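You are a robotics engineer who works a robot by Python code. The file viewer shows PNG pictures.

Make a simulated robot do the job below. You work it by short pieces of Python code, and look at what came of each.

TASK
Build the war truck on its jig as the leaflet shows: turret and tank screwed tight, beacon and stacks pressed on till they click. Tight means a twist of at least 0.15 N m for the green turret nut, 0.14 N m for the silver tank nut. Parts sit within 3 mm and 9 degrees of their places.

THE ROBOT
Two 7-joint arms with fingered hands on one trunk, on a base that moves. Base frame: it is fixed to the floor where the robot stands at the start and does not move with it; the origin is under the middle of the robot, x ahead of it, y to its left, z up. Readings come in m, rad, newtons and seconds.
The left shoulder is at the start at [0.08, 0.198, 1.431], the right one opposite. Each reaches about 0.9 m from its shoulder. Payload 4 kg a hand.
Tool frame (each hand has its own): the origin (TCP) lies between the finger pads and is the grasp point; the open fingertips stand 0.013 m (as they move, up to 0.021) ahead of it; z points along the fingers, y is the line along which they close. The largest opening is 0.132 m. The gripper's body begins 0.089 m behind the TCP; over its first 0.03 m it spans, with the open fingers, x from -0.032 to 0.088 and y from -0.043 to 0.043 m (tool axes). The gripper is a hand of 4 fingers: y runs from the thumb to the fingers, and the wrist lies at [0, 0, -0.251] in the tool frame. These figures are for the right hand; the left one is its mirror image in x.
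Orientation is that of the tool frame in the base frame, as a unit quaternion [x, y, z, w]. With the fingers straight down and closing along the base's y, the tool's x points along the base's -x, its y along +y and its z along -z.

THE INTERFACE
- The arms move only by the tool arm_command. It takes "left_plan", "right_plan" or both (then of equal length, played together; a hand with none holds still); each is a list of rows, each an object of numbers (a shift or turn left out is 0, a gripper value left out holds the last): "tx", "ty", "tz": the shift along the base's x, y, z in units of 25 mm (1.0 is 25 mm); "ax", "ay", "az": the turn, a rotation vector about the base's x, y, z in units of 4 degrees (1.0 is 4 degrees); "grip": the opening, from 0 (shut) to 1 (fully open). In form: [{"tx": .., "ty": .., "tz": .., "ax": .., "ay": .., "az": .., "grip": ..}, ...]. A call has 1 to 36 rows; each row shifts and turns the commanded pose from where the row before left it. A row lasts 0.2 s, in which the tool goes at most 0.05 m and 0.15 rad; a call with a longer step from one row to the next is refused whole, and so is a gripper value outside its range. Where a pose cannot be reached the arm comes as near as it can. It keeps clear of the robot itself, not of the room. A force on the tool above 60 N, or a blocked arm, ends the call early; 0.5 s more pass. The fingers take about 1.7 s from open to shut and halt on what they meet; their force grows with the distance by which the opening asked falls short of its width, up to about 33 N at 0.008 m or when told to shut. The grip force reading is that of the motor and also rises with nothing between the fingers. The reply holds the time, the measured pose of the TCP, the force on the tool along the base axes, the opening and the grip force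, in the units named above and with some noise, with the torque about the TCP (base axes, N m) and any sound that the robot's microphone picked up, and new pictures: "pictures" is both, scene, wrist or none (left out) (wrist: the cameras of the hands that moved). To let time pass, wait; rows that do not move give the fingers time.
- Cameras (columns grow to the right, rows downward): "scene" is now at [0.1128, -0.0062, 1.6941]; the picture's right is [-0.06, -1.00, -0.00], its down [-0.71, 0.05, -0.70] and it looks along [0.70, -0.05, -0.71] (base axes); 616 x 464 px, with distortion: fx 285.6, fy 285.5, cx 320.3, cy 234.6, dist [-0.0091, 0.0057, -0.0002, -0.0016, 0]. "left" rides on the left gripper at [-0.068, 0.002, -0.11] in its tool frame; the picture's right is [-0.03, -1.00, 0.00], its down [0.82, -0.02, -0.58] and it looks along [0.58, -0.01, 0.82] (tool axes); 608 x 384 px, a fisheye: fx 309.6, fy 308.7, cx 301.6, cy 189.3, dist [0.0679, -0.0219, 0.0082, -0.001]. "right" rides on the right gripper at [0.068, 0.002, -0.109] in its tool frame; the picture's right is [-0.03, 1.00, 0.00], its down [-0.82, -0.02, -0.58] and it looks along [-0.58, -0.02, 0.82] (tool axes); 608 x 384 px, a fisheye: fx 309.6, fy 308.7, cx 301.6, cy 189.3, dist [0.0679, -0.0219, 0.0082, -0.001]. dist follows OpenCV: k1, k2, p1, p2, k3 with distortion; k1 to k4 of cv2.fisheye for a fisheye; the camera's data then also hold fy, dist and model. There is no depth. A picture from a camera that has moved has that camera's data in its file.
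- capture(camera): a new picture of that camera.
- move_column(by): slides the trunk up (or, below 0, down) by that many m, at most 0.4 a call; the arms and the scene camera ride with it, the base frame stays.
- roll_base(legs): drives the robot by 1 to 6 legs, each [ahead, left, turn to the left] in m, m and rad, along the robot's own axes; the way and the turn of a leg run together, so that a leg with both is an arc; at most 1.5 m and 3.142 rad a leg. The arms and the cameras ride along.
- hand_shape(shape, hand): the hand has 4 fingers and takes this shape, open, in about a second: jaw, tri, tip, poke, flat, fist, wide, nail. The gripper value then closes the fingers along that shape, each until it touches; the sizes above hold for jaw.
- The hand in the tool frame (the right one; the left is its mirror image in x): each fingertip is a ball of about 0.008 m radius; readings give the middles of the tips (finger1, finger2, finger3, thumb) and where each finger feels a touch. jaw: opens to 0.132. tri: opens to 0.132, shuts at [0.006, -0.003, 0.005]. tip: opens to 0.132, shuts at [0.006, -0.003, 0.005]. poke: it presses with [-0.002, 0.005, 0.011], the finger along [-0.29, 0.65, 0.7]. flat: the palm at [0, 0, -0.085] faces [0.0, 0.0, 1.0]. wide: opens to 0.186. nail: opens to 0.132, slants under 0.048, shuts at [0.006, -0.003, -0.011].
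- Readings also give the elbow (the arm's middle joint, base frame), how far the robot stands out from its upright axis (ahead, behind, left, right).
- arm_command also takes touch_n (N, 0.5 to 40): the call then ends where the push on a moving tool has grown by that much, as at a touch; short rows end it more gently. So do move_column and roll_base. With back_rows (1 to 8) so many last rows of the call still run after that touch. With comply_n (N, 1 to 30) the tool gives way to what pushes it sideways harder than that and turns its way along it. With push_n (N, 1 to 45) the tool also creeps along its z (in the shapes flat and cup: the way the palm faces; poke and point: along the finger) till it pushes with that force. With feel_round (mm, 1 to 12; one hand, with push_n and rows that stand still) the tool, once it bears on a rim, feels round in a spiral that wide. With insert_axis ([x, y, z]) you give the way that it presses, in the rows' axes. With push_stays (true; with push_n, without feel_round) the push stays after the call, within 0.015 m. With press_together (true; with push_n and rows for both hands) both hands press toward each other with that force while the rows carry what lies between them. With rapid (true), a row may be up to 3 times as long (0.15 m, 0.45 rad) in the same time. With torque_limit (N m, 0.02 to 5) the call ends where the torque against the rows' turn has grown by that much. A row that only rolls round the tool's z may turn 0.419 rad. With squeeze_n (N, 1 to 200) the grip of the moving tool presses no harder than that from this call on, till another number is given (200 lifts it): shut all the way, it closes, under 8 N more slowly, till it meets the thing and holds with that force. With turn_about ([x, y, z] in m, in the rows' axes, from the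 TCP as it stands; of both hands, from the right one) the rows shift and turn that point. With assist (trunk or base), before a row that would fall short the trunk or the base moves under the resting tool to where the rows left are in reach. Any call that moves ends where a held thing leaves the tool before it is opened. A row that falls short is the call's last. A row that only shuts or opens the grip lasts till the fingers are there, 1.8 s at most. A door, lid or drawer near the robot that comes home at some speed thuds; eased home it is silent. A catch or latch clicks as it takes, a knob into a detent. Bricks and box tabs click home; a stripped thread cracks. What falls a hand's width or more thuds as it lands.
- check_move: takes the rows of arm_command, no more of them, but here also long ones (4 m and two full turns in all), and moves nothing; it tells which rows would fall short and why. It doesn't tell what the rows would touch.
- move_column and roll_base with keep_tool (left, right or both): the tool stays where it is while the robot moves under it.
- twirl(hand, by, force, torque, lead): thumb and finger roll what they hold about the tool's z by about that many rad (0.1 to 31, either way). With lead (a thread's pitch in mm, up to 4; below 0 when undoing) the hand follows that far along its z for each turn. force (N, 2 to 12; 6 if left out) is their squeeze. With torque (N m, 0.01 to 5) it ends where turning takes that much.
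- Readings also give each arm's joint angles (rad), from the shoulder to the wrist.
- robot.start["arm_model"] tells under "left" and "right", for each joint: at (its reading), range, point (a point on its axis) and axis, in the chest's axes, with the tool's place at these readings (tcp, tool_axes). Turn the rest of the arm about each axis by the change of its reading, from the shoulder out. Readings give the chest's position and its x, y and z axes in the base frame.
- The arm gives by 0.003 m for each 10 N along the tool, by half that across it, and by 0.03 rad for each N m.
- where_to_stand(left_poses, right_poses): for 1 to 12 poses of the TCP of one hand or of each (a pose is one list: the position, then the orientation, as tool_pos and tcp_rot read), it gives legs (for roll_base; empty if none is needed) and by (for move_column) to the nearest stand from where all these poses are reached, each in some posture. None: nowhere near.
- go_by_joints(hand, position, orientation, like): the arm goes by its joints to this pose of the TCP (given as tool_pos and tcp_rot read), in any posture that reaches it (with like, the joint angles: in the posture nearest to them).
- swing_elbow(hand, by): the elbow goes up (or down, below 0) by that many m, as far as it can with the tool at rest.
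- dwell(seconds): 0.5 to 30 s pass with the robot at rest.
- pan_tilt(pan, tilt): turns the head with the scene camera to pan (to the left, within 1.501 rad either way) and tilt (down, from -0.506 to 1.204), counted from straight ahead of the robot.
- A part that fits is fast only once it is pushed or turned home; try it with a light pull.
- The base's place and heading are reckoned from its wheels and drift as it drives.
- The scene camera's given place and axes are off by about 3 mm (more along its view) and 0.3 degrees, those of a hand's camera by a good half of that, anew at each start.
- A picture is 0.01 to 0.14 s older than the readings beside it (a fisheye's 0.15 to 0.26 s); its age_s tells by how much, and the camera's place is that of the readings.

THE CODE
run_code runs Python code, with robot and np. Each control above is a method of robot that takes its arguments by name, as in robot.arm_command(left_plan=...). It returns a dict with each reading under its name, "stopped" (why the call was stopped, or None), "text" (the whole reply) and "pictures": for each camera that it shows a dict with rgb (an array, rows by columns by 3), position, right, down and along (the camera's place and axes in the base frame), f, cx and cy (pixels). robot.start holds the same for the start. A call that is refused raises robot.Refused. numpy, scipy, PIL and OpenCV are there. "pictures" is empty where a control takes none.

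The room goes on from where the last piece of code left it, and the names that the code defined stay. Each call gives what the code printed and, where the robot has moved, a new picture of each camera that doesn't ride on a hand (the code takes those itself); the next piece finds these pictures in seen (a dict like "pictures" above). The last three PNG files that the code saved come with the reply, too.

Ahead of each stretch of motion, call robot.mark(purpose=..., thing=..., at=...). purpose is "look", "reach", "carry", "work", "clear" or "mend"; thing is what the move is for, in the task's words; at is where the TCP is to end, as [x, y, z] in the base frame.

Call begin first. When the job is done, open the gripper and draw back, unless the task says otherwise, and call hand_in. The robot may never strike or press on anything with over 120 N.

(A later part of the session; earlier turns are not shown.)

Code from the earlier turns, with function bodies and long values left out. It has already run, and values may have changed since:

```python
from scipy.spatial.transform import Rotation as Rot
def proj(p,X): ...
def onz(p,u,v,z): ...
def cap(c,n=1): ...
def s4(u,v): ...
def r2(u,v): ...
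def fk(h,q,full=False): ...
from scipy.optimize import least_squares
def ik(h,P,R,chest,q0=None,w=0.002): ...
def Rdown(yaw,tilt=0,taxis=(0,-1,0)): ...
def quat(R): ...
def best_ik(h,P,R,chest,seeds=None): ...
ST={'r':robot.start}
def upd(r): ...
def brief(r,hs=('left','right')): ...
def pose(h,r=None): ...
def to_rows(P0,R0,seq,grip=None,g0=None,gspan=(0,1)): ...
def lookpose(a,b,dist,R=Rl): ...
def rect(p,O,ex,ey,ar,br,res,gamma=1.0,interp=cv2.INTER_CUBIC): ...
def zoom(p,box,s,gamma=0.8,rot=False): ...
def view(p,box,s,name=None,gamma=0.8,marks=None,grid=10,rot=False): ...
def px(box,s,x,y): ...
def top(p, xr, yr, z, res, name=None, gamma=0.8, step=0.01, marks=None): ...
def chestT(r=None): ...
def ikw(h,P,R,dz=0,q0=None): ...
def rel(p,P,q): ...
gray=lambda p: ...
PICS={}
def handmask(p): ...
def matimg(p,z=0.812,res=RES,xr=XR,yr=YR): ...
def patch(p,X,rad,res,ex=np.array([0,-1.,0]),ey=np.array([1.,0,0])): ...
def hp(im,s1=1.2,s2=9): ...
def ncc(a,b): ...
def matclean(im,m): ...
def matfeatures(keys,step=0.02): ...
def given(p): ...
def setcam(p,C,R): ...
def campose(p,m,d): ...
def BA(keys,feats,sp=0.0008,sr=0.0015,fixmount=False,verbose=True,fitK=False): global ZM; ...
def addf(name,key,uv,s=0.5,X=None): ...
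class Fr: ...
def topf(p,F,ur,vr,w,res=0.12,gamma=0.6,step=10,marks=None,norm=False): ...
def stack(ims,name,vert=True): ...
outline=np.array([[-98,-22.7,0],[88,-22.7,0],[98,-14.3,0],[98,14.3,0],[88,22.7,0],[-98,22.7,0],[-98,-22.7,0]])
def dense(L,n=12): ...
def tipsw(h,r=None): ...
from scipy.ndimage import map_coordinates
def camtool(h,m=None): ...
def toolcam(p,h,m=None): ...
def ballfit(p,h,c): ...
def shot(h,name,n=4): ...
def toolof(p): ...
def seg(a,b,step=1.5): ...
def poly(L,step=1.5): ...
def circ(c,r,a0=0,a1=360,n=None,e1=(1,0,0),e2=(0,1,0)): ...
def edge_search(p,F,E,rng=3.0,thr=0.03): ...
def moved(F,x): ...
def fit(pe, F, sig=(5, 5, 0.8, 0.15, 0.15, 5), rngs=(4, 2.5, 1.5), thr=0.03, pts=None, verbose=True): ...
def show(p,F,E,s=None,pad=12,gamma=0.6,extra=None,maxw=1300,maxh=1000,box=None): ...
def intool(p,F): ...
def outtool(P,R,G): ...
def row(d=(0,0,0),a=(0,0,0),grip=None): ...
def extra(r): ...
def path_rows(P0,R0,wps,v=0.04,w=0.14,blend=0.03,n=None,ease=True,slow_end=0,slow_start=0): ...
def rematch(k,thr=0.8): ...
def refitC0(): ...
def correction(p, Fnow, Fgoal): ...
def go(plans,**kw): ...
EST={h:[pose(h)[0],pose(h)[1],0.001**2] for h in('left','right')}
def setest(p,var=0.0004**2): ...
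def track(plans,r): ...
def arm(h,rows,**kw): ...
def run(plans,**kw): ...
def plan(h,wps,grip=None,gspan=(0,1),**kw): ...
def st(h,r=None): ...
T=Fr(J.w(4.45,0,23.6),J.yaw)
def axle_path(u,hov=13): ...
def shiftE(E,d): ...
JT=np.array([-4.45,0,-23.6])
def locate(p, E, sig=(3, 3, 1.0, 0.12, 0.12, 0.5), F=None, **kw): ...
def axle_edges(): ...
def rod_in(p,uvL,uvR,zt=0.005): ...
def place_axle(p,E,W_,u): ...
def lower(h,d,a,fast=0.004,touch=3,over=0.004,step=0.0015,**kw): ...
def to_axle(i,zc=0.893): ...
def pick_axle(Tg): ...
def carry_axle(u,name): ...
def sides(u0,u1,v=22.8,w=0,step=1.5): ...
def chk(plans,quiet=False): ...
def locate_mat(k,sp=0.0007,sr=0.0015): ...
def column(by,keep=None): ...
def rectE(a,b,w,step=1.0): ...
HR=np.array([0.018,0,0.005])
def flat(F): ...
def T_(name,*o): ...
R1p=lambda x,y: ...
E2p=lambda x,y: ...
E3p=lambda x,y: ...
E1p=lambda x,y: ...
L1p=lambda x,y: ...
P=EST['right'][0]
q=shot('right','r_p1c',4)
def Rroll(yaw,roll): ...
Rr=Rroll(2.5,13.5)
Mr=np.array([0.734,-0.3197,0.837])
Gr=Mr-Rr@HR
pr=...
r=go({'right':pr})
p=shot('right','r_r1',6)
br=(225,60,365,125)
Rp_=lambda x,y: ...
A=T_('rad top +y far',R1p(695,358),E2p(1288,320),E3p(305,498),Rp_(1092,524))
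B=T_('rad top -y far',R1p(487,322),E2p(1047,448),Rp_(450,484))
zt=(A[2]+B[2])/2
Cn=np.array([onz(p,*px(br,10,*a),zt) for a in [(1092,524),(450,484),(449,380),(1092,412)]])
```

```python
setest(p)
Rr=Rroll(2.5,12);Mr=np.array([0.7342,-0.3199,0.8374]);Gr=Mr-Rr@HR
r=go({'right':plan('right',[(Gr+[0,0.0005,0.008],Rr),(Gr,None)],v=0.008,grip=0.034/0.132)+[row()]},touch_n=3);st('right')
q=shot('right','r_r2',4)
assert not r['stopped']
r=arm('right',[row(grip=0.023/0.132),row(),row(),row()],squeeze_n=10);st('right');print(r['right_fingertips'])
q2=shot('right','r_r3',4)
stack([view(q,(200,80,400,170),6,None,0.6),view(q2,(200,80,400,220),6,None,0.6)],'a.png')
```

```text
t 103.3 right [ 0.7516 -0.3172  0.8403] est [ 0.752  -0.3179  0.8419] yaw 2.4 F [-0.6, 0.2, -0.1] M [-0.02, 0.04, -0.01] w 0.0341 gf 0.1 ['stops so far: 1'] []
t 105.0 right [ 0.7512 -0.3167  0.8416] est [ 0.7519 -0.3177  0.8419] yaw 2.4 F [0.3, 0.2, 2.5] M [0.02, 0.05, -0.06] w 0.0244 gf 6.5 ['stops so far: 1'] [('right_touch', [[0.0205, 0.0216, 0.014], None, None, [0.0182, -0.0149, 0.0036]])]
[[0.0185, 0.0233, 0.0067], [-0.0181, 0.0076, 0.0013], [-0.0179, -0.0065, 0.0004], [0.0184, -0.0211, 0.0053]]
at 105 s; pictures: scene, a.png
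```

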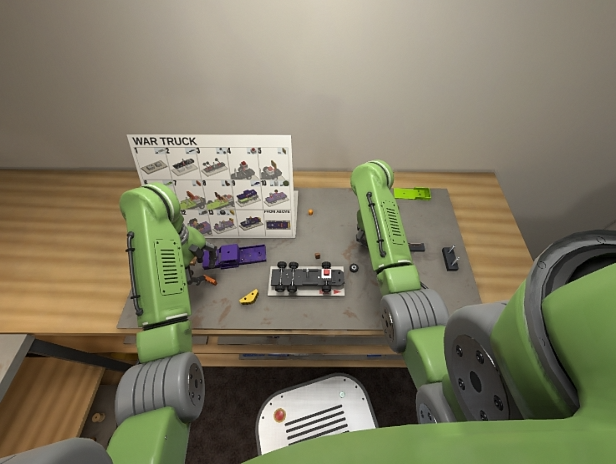

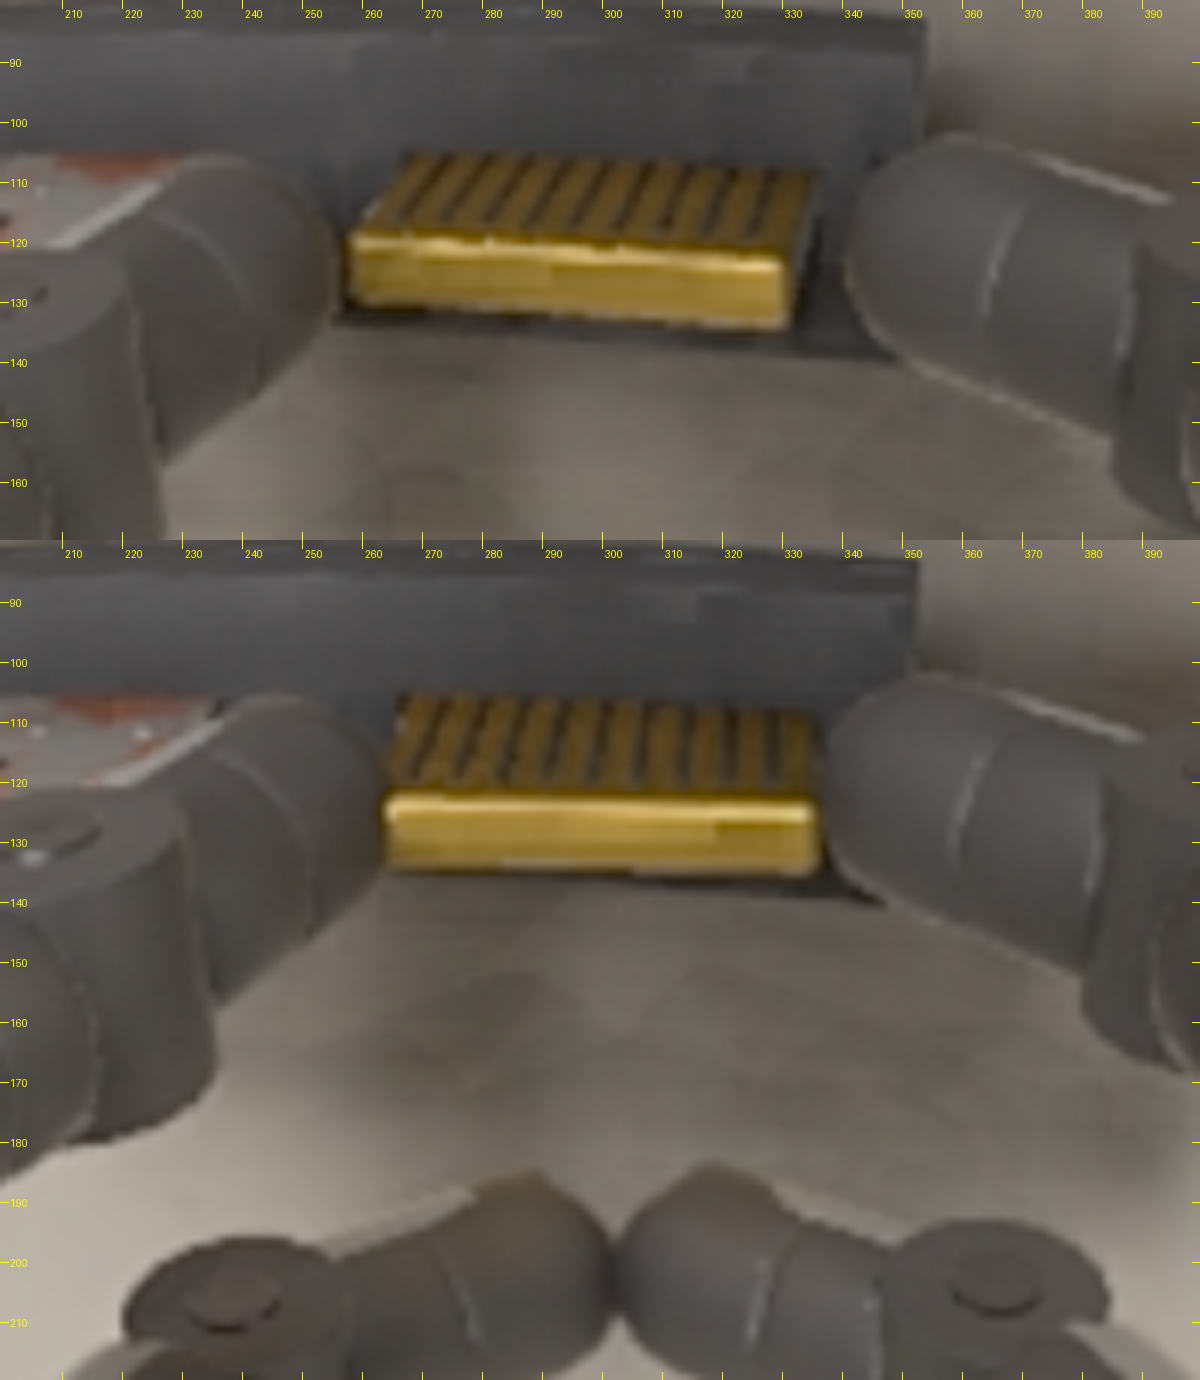

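```python
robot.mark(purpose='carry',thing='radiator',at=T.w(87,0,26).tolist())
r=arm('right',[row((0,0,0.001)),row((0,0,0.003)),row((0,0,0.005)),row((0,0,0.008)),row((0,0,0.008)),row()]);st('right');print(r['right_fingertips'])
q=shot('right','r_r4',5)
view(q,(220,60,380,160),8,'a.png',0.6)
```

```text
t 105.9 right [ 0.7503 -0.3167  0.8426] est [ 0.7503 -0.3167  0.8426] yaw 2.4 F [0.2, -0.3, 0.5] M [0.0, 0.02, 0.01] w 0.0221 gf 0.1 ['stops so far: 1', 'stopped in row 2 (right hand): the held thing left the tool; the commanded pose is now the measured one'] [('right_touch', [[0.0178, 0.0157, 0.0077], None, None, [0.0176, -0.0156, 0.0047]])]
[[0.018, 0.0228, 0.006], [-0.0186, 0.0196, 0.005], [-0.0182, -0.0188, 0.0051], [0.0178, -0.0214, 0.0065]]
at 106 s; pictures: scene, a.png
```

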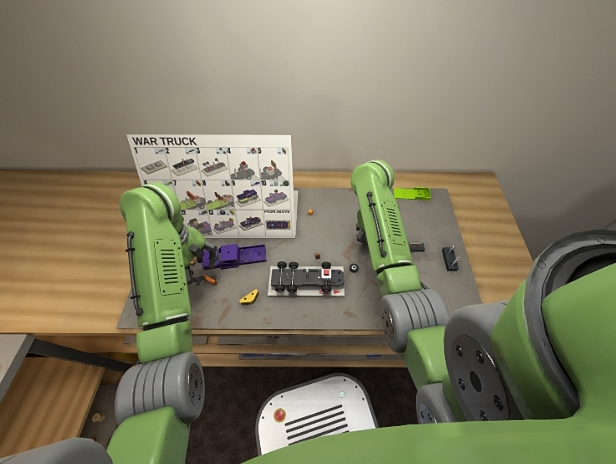

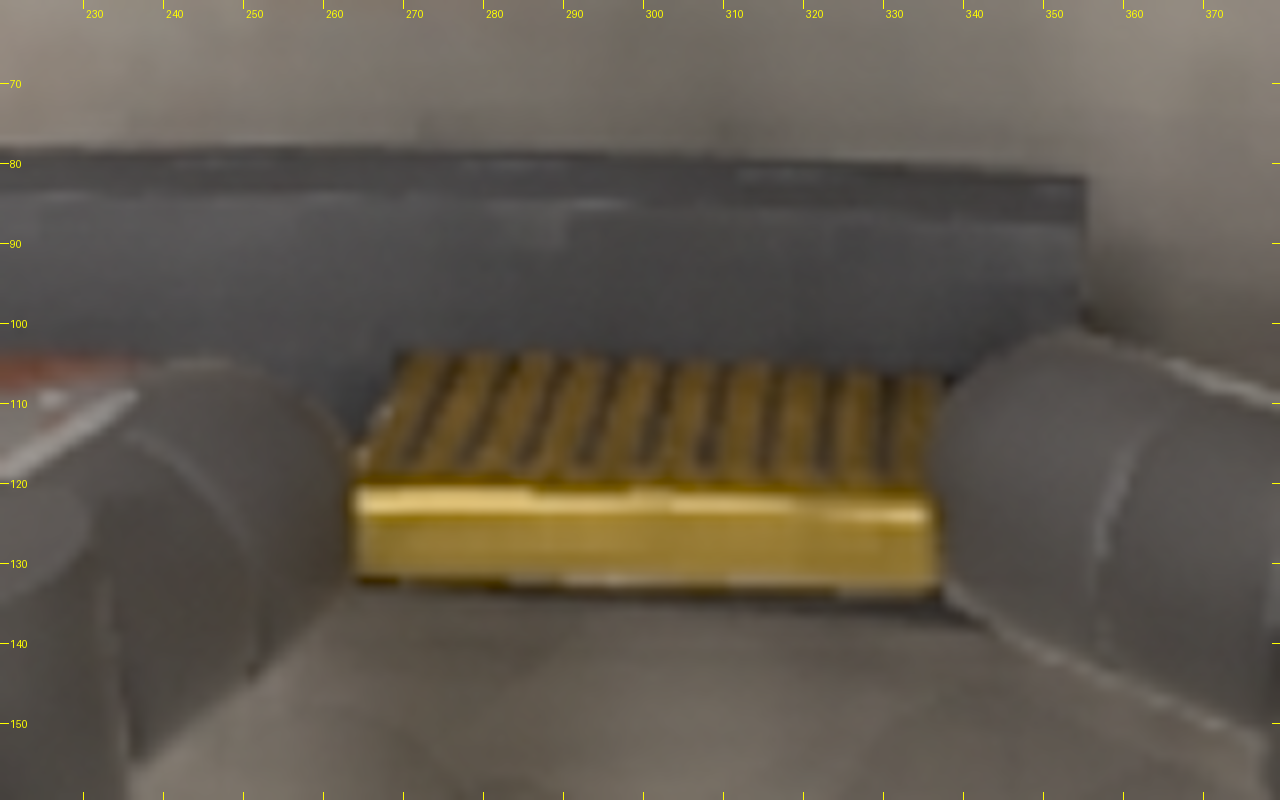

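```python
r=arm('right',[row(grip=0.018/0.132),row(),row()],squeeze_n=8);st('right');print(r['right_fingertips'])
r=arm('right',[row((0,0,0.002)),row((0,0,0.004)),row((0,0,0.007)),row((0,0,0.009)),row((0,0,0.006)),row()]);st('right');print(r['right_fingertips'])
q=shot('right','r_r4',5)
view(q,(220,60,380,160),8,'a.png',0.6)
```

```text
t 106.9 right [ 0.7503 -0.3166  0.8424] est [ 0.7503 -0.3166  0.8425] yaw 2.4 F [-1.1, -0.3, 1.1] M [0.02, 0.04, 0.0] w 0.0201 gf 8.5 ['stops so far: 1'] [('right_touch', [[0.018, 0.0161, 0.0057], None, None, [0.0184, -0.0155, 0.0045]])]
[[0.0174, 0.0205, 0.0063], [-0.018, 0.0063, 0.0005], [-0.0179, -0.0082, 0.0005], [0.0178, -0.0197, 0.0063]]
t 108.3 right [ 0.7528 -0.3164  0.8706] est [ 0.7512 -0.3166  0.8705] yaw 2.4 F [-0.2, -0.3, -1.1] M [-0.01, 0.0, 0.0] w 0.0201 gf 7.8 ['stops so far: 1'] [('right_touch', [[0.0179, 0.0163, 0.0061], None, None, [0.0187, -0.0143, 0.0054]])]
[[0.0174, 0.0205, 0.0063], [-0.018, 0.0063, 0.0005], [-0.0179, -0.0082, 0.0005], [0.0178, -0.0197, 0.0063]]
at 108 s; pictures: scene, a.png
```

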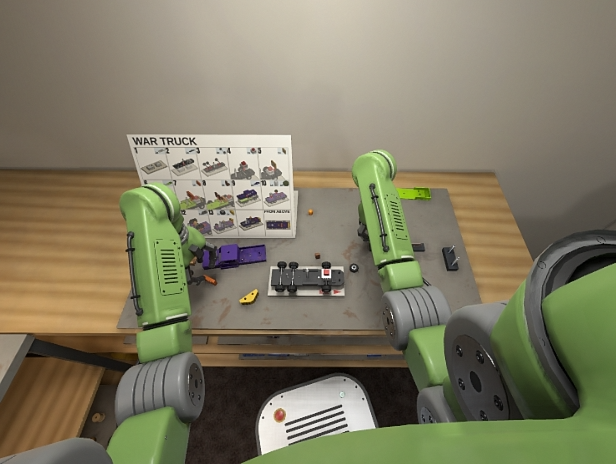

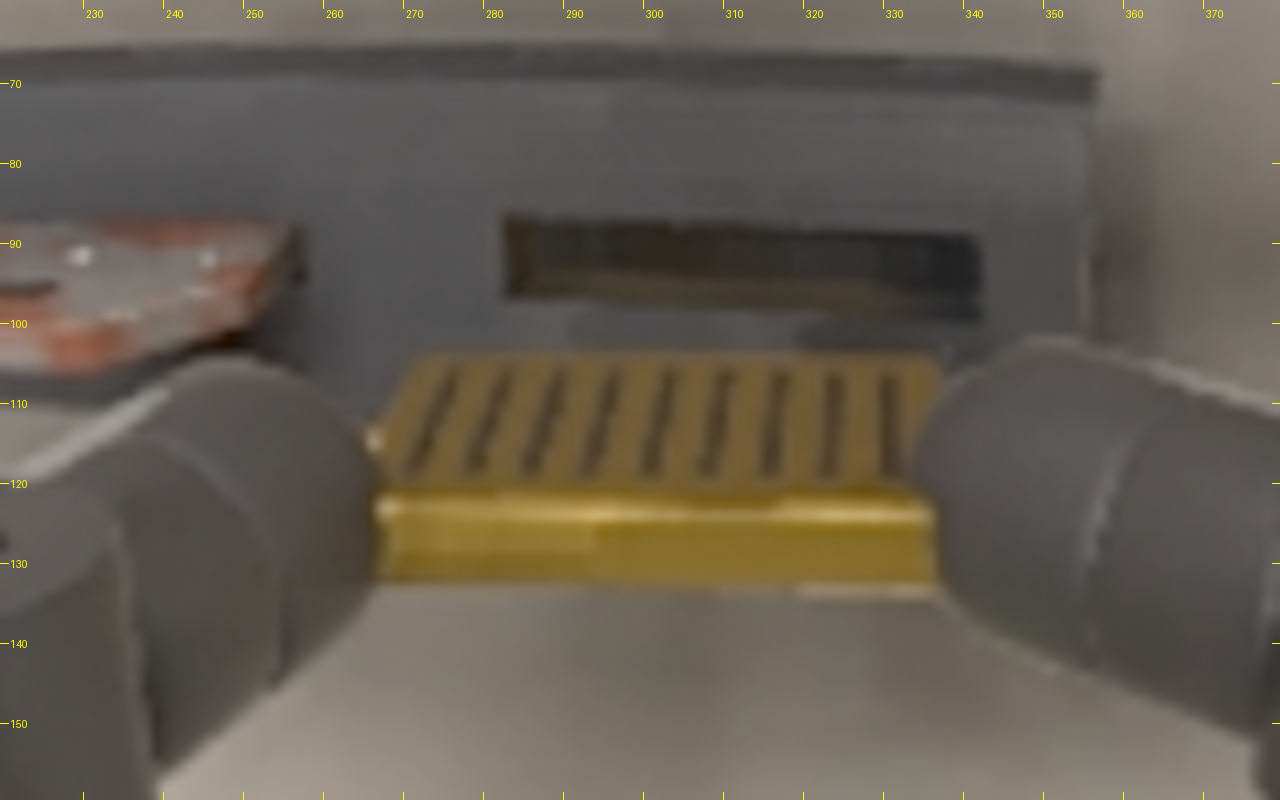

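```python
bq=(220,60);qt=toolcam(q,'right')
obsr={'tfl':(376,583),'tfr':(937,598),'bnl':(413,354),'bnr':(940,359)}
stripes=[((411,474),(457,372)),((473,475),(510,372)),((530,476),(561,372)),((590,476),(614,372)),((650,477),(668,372)),((709,478),(726,372)),((770,479),(779,373)),((831,480),(835,373)),((892,480),(888,374))]
def rad_model(x):
    F=moved(Fr([0.018,0,0.003],R=np.diag([-1.,1,-1])),x[:6]);H=x[6];return F,H
def f(x):
    F,H=rad_model(x);L={'tfl':(2.6,-15.1,0),'tfr':(2.6,15.1,0),'bnl':(-2.6,-15.1,-H),'bnr':(-2.6,15.1,-H)}
    e=[(proj(qt,F.w(L[k]))[0]-px(bq,8,*obsr[k]))/0.4 for k in L]
    for i,(a,b) in enumerate(stripes):
        l=(i-4)*x[7];e+=[(proj(qt,F.w(-2.6,l,-2))[0]-px(bq,8,*a))*[3,0.3],(proj(qt,F.w(-2.6,l,-H+2))[0]-px(bq,8,*b))*[3,0.3]]
    return np.r_[np.concatenate(e),x[4]/1.5,x[2]/2]
s=least_squares(f,[0,0,0,0,0,0,21,3.2]);print(s.x.round(2),np.abs(s.fun).mean(),np.sqrt(np.diag(np.linalg.inv(s.jac.T@s.jac))).round(2))
Frad,Hr=rad_model(s.x);print(Frad.O,Frad.R)
```

```text
[ 3.92  1.51 -6.23  4.17  2.48 -0.54 19.3   3.11] 0.5314877049349782 [0.34 0.05 0.68 0.31 1.   0.39 0.68 0.02]
[0.0141 0.0015 0.0092] [[-0.999  -0.011  -0.0428]
 [-0.0078  0.9973 -0.0728]
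 [ 0.0435 -0.0724 -0.9964]]
at 108 s; pictures: none, as the robot has not moved
```

```python
F_=Fr([0.7342,-0.3203,0.8385],2.5);ls=np.arange(-13.5,13.5,0.05)
uv=proj(PICS['r_r1'],F_.w(np.stack([np.full_like(ls,-2.6),ls,np.full_like(ls,-8)],1)));prof=map_coordinates(gray(PICS['r_r1']),[uv[:,1],uv[:,0]],order=3);prof-=prof.mean()
sp_=np.arange(2.5,3.6,0.005);amp=[abs((prof*np.hanning(len(ls))*np.exp(2j*np.pi*ls/s_)).sum()) for s_ in sp_];SP=sp_[np.argmax(amp)];print('spacing',SP)
def f(x):
    F,H=rad_model(x);L={'tfl':(2.6,-14.3,0),'tfr':(2.6,14.3,0),'bnl':(-2.6,-14.6,-H),'bnr':(-2.6,14.6,-H)}
    e=[(proj(qt,F.w(L[k]))[0]-px(bq,8,*obsr[k]))*[0.4,3] for k in L]
    for i,(a,b) in enumerate(stripes):
        l=(i-4)*SP;e+=[(proj(qt,F.w(-2.6,l,-2))[0]-px(bq,8,*a))*[3,0.1],(proj(qt,F.w(-2.6,l,-H+2))[0]-px(bq,8,*b))*[3,0.1]]
    return np.r_[np.concatenate(e),x[4]/1.5,x[2]/2]
s=least_squares(f,[0,0,0,0,0,0,21]);print(s.x.round(2),np.abs(s.fun).mean(),np.sqrt(np.diag(np.linalg.inv(s.jac.T@s.jac))).round(2))
Frad,Hr=rad_model(s.x);print(Frad.O,Frad.R)
```

```text
spacing 2.96499999999999
[ 1.13  1.58 -0.31  3.91  0.43 -0.97 19.41] 0.23638196984807874 [0.28 0.05 0.55 0.32 1.05 0.34 0.78]
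[0.0169 0.0016 0.0033] [[-0.9998 -0.0171 -0.007 ]
 [-0.0166  0.9975 -0.0682]
 [ 0.0082 -0.0681 -0.9976]]
at 108 s; pictures: none, as the robot has not moved
```

```python
def toolfor(Fw,Ft):
    R=Fw.R@Ft.R.T;return Fw.O-R@Ft.O,R
Hr=19.6
G,Rg_=toolfor(Fr(T.w(69.5,0,Hr+10),T.yaw),Frad);P=EST['right'][0];print(G,Rg_)
pr=plan('right',[(P+[-0.01,0.01,0.022],None),(G+[0.004,-0.008,0.018],Rg_),(G,None)],slow_end=0.025,blend=0.015)+[row()]
r=go({'right':pr});st('right')
p=shot('right','r_p2',6);view(p,(190,0,410,230),5.5,'a.png',0.6,[(T.w(dense(outline)),(0,255,0),1)])
```

```text
[ 0.6193 -0.2102  0.8789] [[-0.0556  0.9962 -0.0677]
 [ 0.9984  0.055  -0.0108]
 [-0.007  -0.0682 -0.9976]]
t 111.6 right [ 0.6194 -0.2106  0.878 ] est [ 0.6194 -0.2104  0.8784] yaw -87.0 F [0.3, -0.1, -0.2] M [0.04, 0.03, 0.0] w 0.0201 gf 8.3 ['stops so far: 1'] [('right_touch', [[0.0183, 0.0163, 0.0063], None, None, [0.0177, -0.0141, 0.0044]])]
at 112 s; pictures: scene, a.png
```

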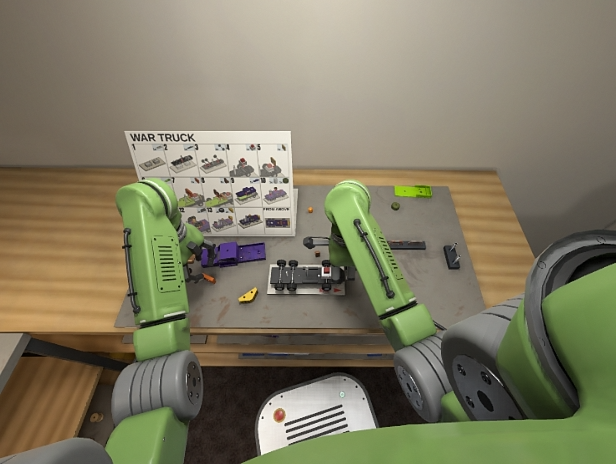

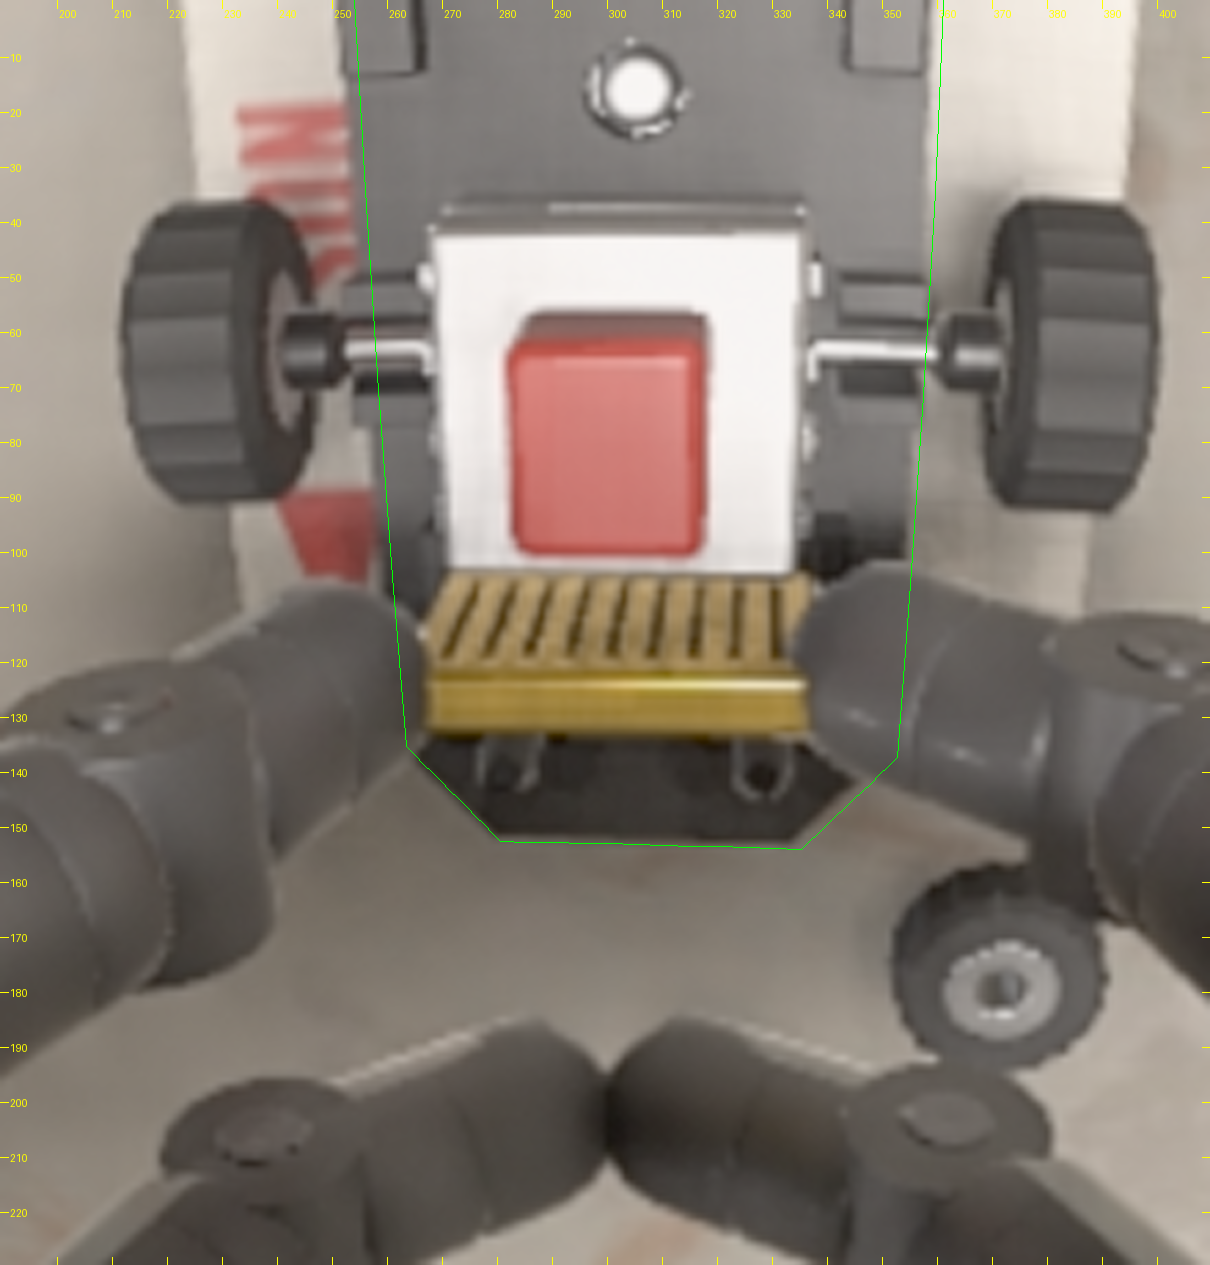

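```python
E5=np.vstack([sides(20,27,22.3,4.7),sides(29,42),sides(58,64),circ((29.5,0,0),3.7),poly([(92,-19.2,0),(97.8,-14.3,0),(97.8,14.3,0),(92,19.2,0)]),seg((27.2,-22,4.7),(27.2,-16.5,4.7)),seg((27.2,22,4.7),(27.2,16.5,4.7)),
 shiftE(np.vstack([sides(22,42,43.6),sides(76,84,43.6),seg((74.3,-27,0),(74.3,-39,0))]),JT)])
locate(p,E5,rngs=(4,2.5,1.5));Pt,Rt=toolof(p);print(T.l(Pt))
E_en3=np.vstack([rectE(12.5,12.3,17),sides(-7,7,6.1,28,1),seg((7.2,-6,28),(7.2,6,28),1),seg((-12.5,-12,0),(-12.5,12,0),1)])
En3=fit([(p,E_en3)],Fr(T.w(49.6,0,5.75),T.yaw),sig=(2,2,2,0.5,0.5,2),rngs=(3,1.5));print('engine',T.l(En3.O))
Fn=outtool(Pt,Rt,Frad);print('radiator bottom',T.l(Fn.w(0,0,-Hr)),np.degrees(Rot.from_matrix(T.R.T@Fn.R).as_rotvec()))
Fb=Fr(Fn.w(0,0,-Hr),Fn.yaw)
d,a=correction(p,Fb,Fr(T.w(69.0,0,0),T.yaw));print(d*1000,a)
r=lower('right',d,a,fast=0.001,touch=2.5,over=0.002,step=0.0012)
q=shot('right','r_p2b',5);locate(q,E5,rngs=(4,2.5,1.5));print(T.l(toolof(q)[0]),'bottom',T.l(outtool(*toolof(q),Frad).w(0,0,-Hr)))
view(q,(220,60,380,170),8,'a.png',0.6)
```

```text
fit d [ 0.05 -0.91 -0.56  0.05  0.01  0.03] sd [0.07 0.09 0.22 0.09 0.11 0.12] ['130/140 med 0.26']
[86.3095 -1.3759 33.956 ]
fit d [ 0.74 -0.12  0.04 -0.1  -0.65  0.12] sd [0.07 0.12 0.3  0.35 0.21 0.22] ['162/162 med 0.28']
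engine [50.3376 -0.1177  5.7875]
radiator bottom [69.4658 -0.3345 10.8159] [-0.158  -0.0431 -0.1372]
[  0.3568   0.4774 -10.8159] [0.     0.     0.1372]
t 113.3 right [ 0.6206 -0.211   0.8758] est [ 0.6206 -0.211   0.8758] yaw -86.8 F [0.5, -0.1, 0.8] M [0.02, 0.01, 0.0] w 0.0199 gf 8.2 ['stops so far: 1', "stopped in row 6 (right hand): the force on the tool changed by as much as was asked; the commanded pose now lies on the row's line, as far along as the tool got"] [('right_touch', [[0.0182, 0.0152, 0.0064], None, None, [0.0179, -0.0146, 0.006]])]
sank 2.2 of 10.8
fit d [-0.09 -0.1  -0.81  0.11  0.02  0.1 ] sd [0.07 0.09 0.21 0.1  0.11 0.12] ['130/140 med 0.25']
[86.2388 -0.6554 31.1705] bottom [69.3501  0.3785  8.0629]
at 113 s; pictures: scene, a.png
```

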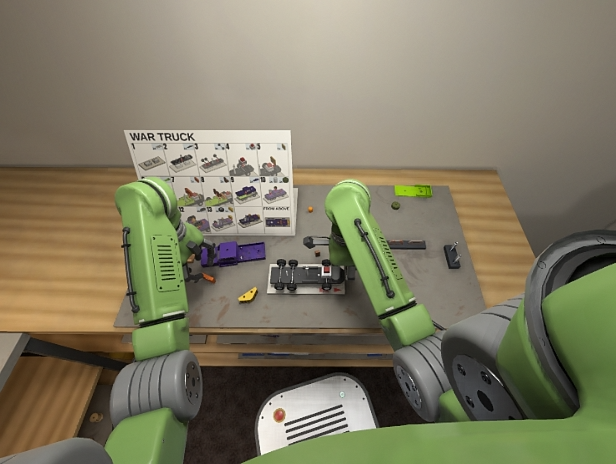

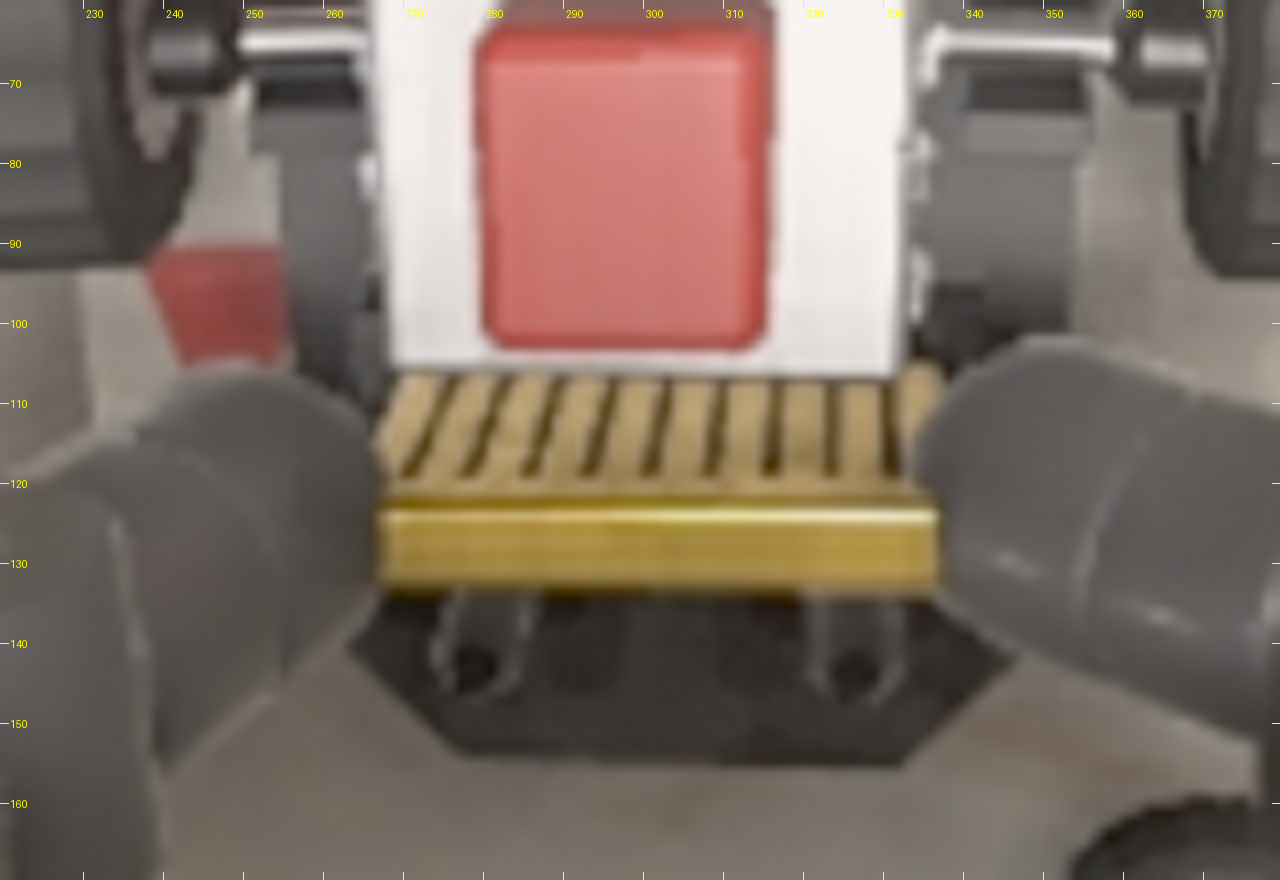

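```python
def tv(u=0,v=0,w=0): return T.R@np.array([u,v,w])/1000
z0=ST['r']['right_tool_pos'][2]
r=arm('right',[row(tv(-0.3,-0.1,0.6)),row(tv(-0.7,-0.2,0))]+[row(tv(0,0,-1.1))]*8+[row()],touch_n=2.5);st('right');print('sank',z0-r['right_tool_pos'][2])
q=shot('right','r_p2c',5);locate(q,E5,rngs=(4,2.5,1.5));print(T.l(toolof(q)[0]),'top',T.l(outtool(*toolof(q),Frad).w(0,0,0)))
view(q,(220,60,380,170),8,'a.png',0.6)
```

```text
t 115.0 right [ 0.6212 -0.2087  0.8766] est [ 0.6212 -0.2087  0.8766] yaw -86.9 F [1.8, 0.3, 0.2] M [0.04, 0.02, 0.01] w 0.0194 gf 7.9 ['stops so far: 1', "stopped in row 6 (right hand): the force on the tool changed by as much as was asked; the commanded pose now lies on the row's line, as far along as the tool got"] [('right_touch', [[0.0183, 0.0141, 0.0056], None, None, [0.0184, -0.0174, 0.0058]])]
sank -0.0008000000000000229
fit d [ 0.34 -0.45  0.79  0.19 -0.06 -0.12] sd [0.09 0.1  0.22 0.1  0.11 0.14] ['132/140 med 0.40']
[84.7054 -0.0418 30.6845] top [67.8369  0.9646 27.1659]
at 115 s; pictures: scene, a.png
```

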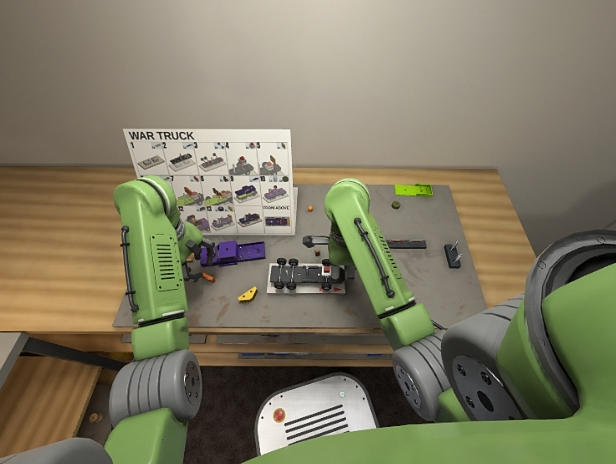

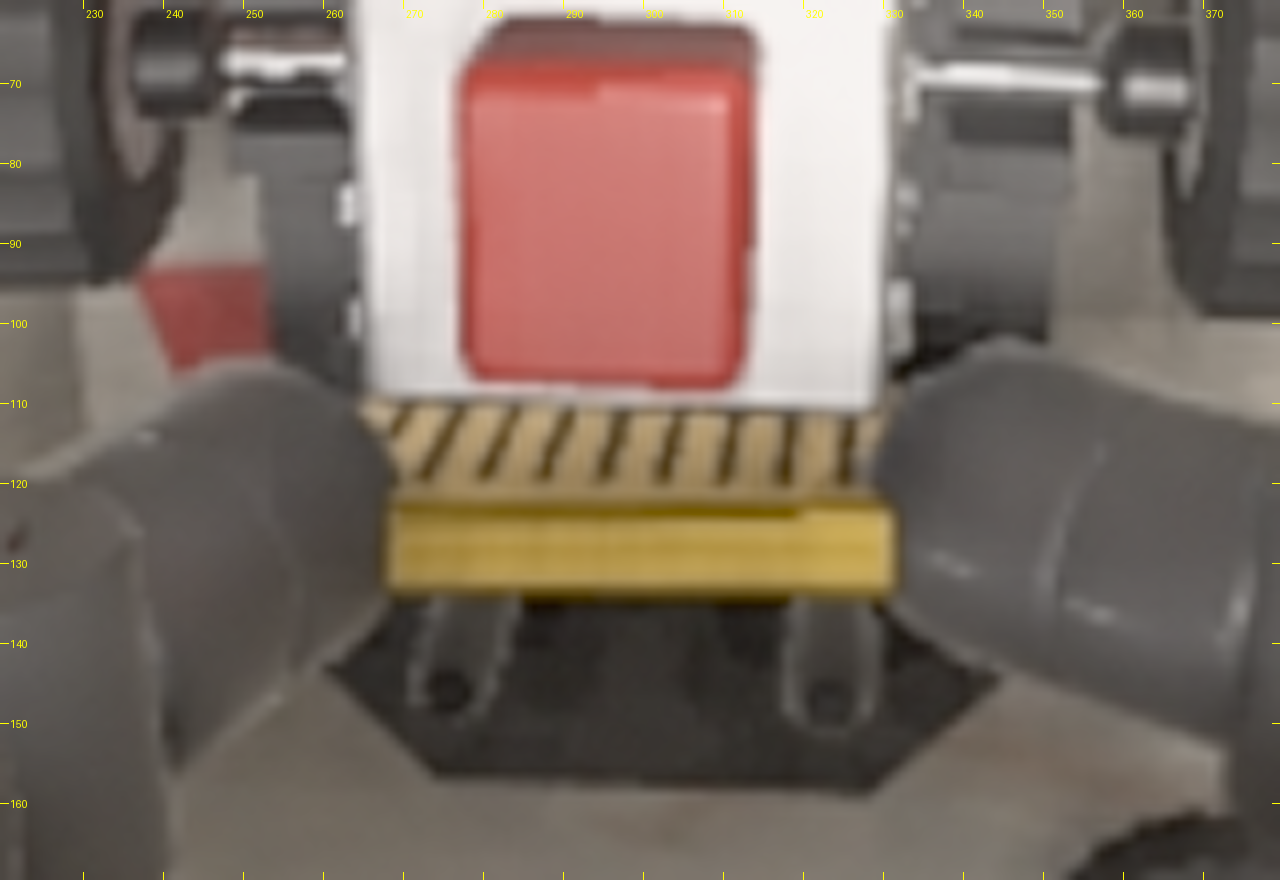

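```python
r=upd(robot.dwell(seconds=0.5));st('right');print(r['right_fingertips'])
q=shot('right','r_p2d',6);locate(q,E5,rngs=(4,2.5,1.5));print(T.l(toolof(q)[0]))
sock=np.vstack([shiftE(rectE(3,15.85,6),(69.05,0,0))])
show(q,T,sock,box=(235,80,365,160),s=10).save('a.png')
```

```text
t 115.5 right [ 0.6213 -0.2086  0.8767] est [ 0.6212 -0.2087  0.8766] yaw -86.9 F [0.0, -0.8, 0.3] M [0.0, -0.01, -0.01] w 0.0188 gf 5.6 ['stops so far: 1'] [('right_touch', [[0.0178, 0.0144, 0.0063], None, None, [0.0179, -0.0166, 0.0051]])]
[[0.0176, 0.0191, 0.0053], [-0.0175, 0.0077, 0.0022], [-0.0175, -0.0086, 0.0017], [0.018, -0.0182, 0.0056]]
fit d [ 0.3  -0.16  0.83  0.17 -0.04 -0.44] sd [0.08 0.11 0.22 0.1  0.11 0.15] ['132/140 med 0.40']
[84.64    0.2422 30.7658]
box (235, 80, 365, 160) s 10.0
at 116 s; pictures: scene, a.png
```

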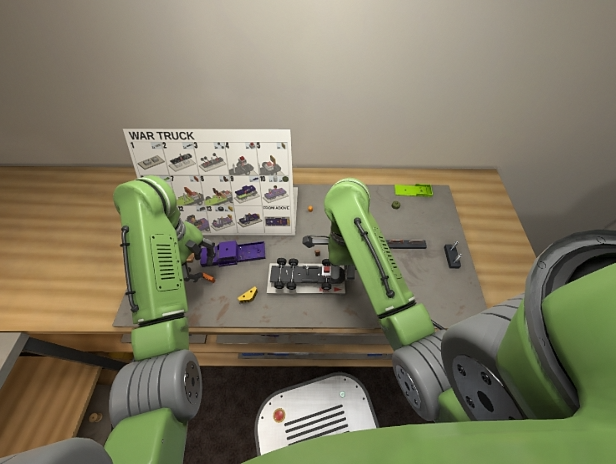

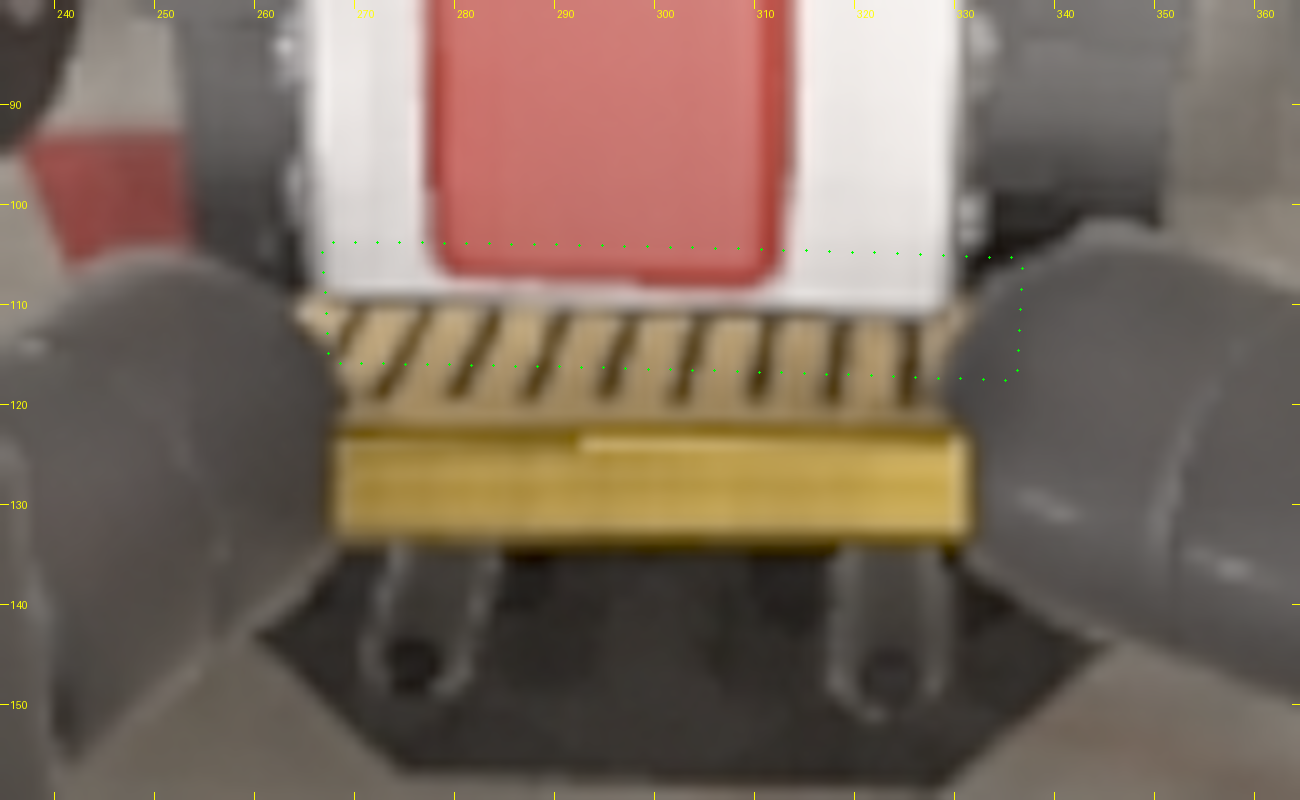

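```python
r=arm('right',[row(tv(0,0,1.0)),row(),row(),row()],squeeze_n=3.5);st('right');print(r['right_fingertips'])
q=shot('right','r_p2e',6);locate(q,E5,rngs=(4,2.5,1.5));print(T.l(toolof(q)[0]))
show(q,T,sock,box=(235,80,365,160),s=10).save('a.png')
```

```text
t 116.5 right [ 0.6211 -0.2083  0.8771] est [ 0.6211 -0.2085  0.8773] yaw -86.9 F [-0.1, -0.2, 0.0] M [-0.03, 0.01, -0.01] w 0.0222 gf 2.9 ['stops so far: 1'] [('right_touch', [[0.0187, 0.0125, 0.0049], None, None, [0.0179, -0.017, 0.0048]])]
[[0.0176, 0.0191, 0.0053], [-0.0175, 0.013, 0.0029], [-0.0172, -0.0126, 0.0037], [0.0182, -0.0203, 0.0052]]
fit d [ 0.29  0.01  0.7   0.19 -0.03 -0.63] sd [0.08 0.1  0.22 0.1  0.11 0.15] ['129/140 med 0.31']
[84.3432  0.1562 31.3202]
box (235, 80, 365, 160) s 10.0
at 116 s; pictures: scene, a.png
```

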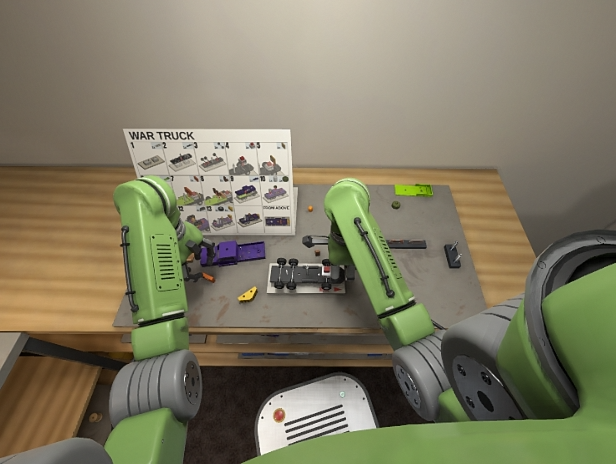

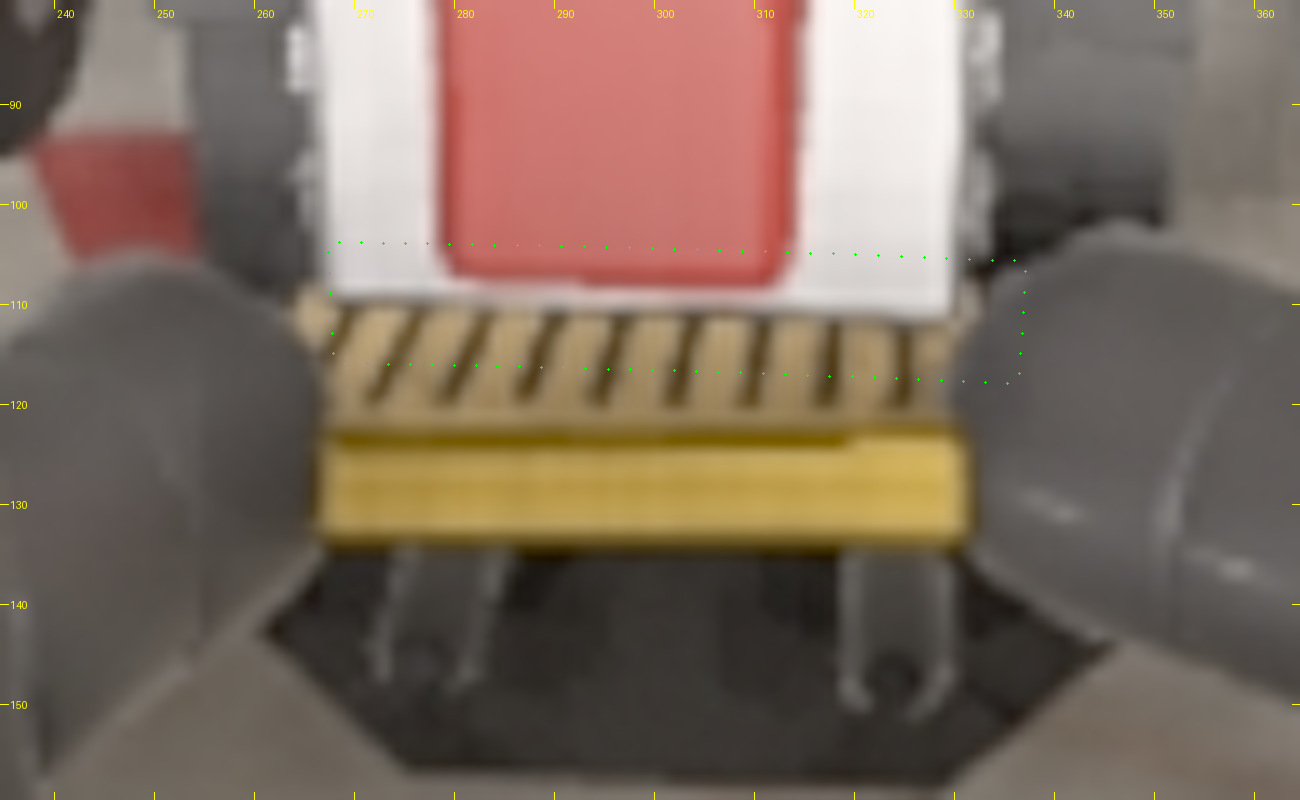

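```python
q=shot('right','r_p2e',14);locate(q,E5,rngs=(4,2.5,1.5))
so=np.vstack([shiftE(rectE(3,15.85,6,0.4),(69.05,0,0)),shiftE(rectE(4.8,17.8,6,0.8),(68.9,0,0))])
stack([show(q,T,so,box=(252,94,280,124),s=24,gamma=0.45),show(q,T,so,box=(320,94,348,124),s=24,gamma=0.45)],'a.png',vert=False)
```

```text
fit d [ 0.3  -0.07  0.67  0.19 -0.04 -0.45] sd [0.08 0.1  0.22 0.1  0.11 0.16] ['129/140 med 0.34']
box (252, 94, 280, 124) s 24.0
box (320, 94, 348, 124) s 24.0
at 116 s; pictures: a.png
```

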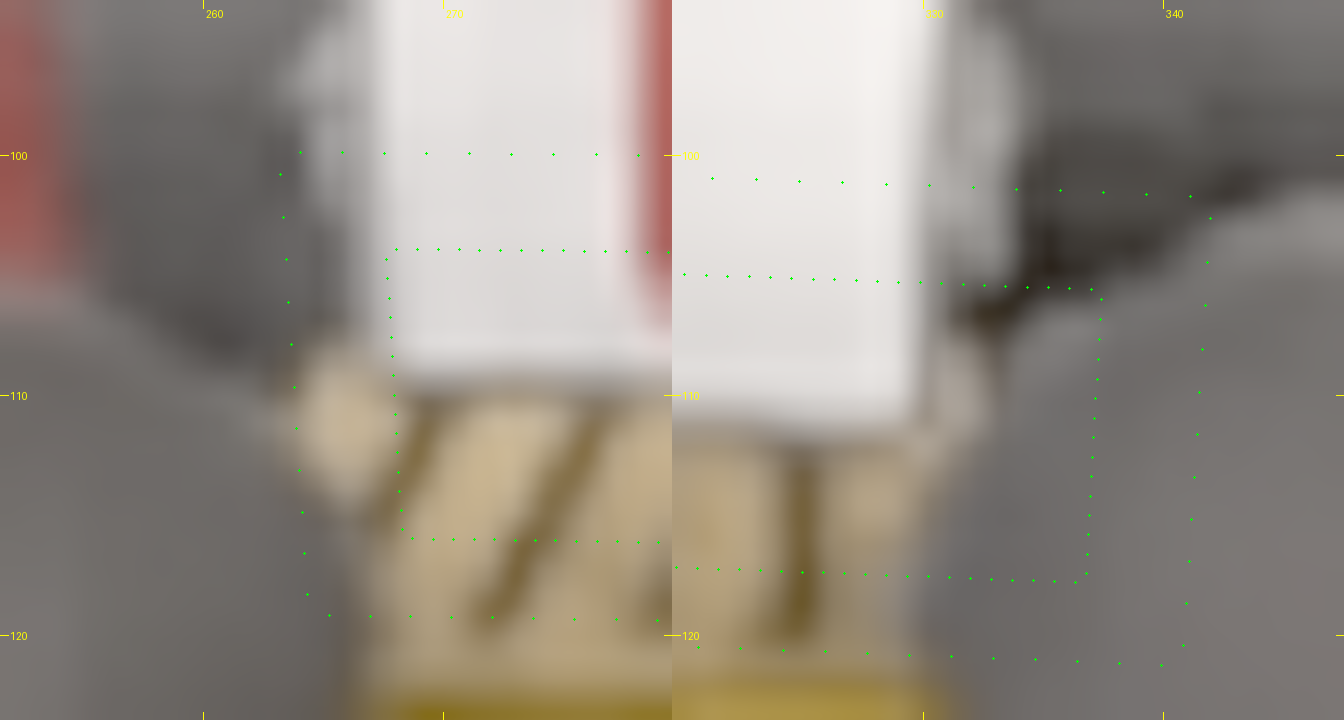

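```python
Fb=Fr(T.w(69.8,-1.8,6.3),T.yaw+1.7);d,a=correction(q,Fb,Fr(T.w(69.05,0,7.3),T.yaw));print(d*1000,a)
r=arm('right',[row((0,0,0.001)),row((d[0]/2,d[1]/2,0),a/2),row((d[0]/2,d[1]/2,0),a/2),row(),row()]);st('right');print(r['right_fingertips'])
q=shot('right','r_p2f',12);locate(q,E5,rngs=(4,2.5,1.5));print(T.l(toolof(q)[0]))
so2=shiftE(rectE(2.6,15.1,7.5,0.4),(69.05,0,0))
stack([show(q,T,so2,box=(252,94,280,124),s=24,gamma=0.45),show(q,T,so2,box=(320,94,348,124),s=24,gamma=0.45)],'a.png',vert=False)
```

```text
[1.3397 0.7555 1.    ] [ 0.   0.  -1.7]
t 117.5 right [ 0.6215 -0.2081  0.8778] est [ 0.6221 -0.2079  0.8782] yaw -88.1 F [0.2, -0.3, 0.0] M [0.01, 0.01, 0.0] w 0.0222 gf 3.9 ['stops so far: 1'] [('right_touch', [[0.0177, 0.0129, 0.0045], None, None, [0.0182, -0.0173, 0.0051]])]
[[0.0176, 0.0191, 0.0053], [-0.0186, 0.0118, 0.0032], [-0.0172, -0.0126, 0.0037], [0.0182, -0.0203, 0.0052]]
fit d [ 0.7  -0.5  -0.56  0.16 -0.   -0.61] sd [0.09 0.11 0.23 0.1  0.11 0.17] ['132/140 med 0.41']
[83.4741  1.4024 33.4325]
box (252, 94, 280, 124) s 24.0
box (320, 94, 348, 124) s 24.0
at 118 s; pictures: scene, a.png
```

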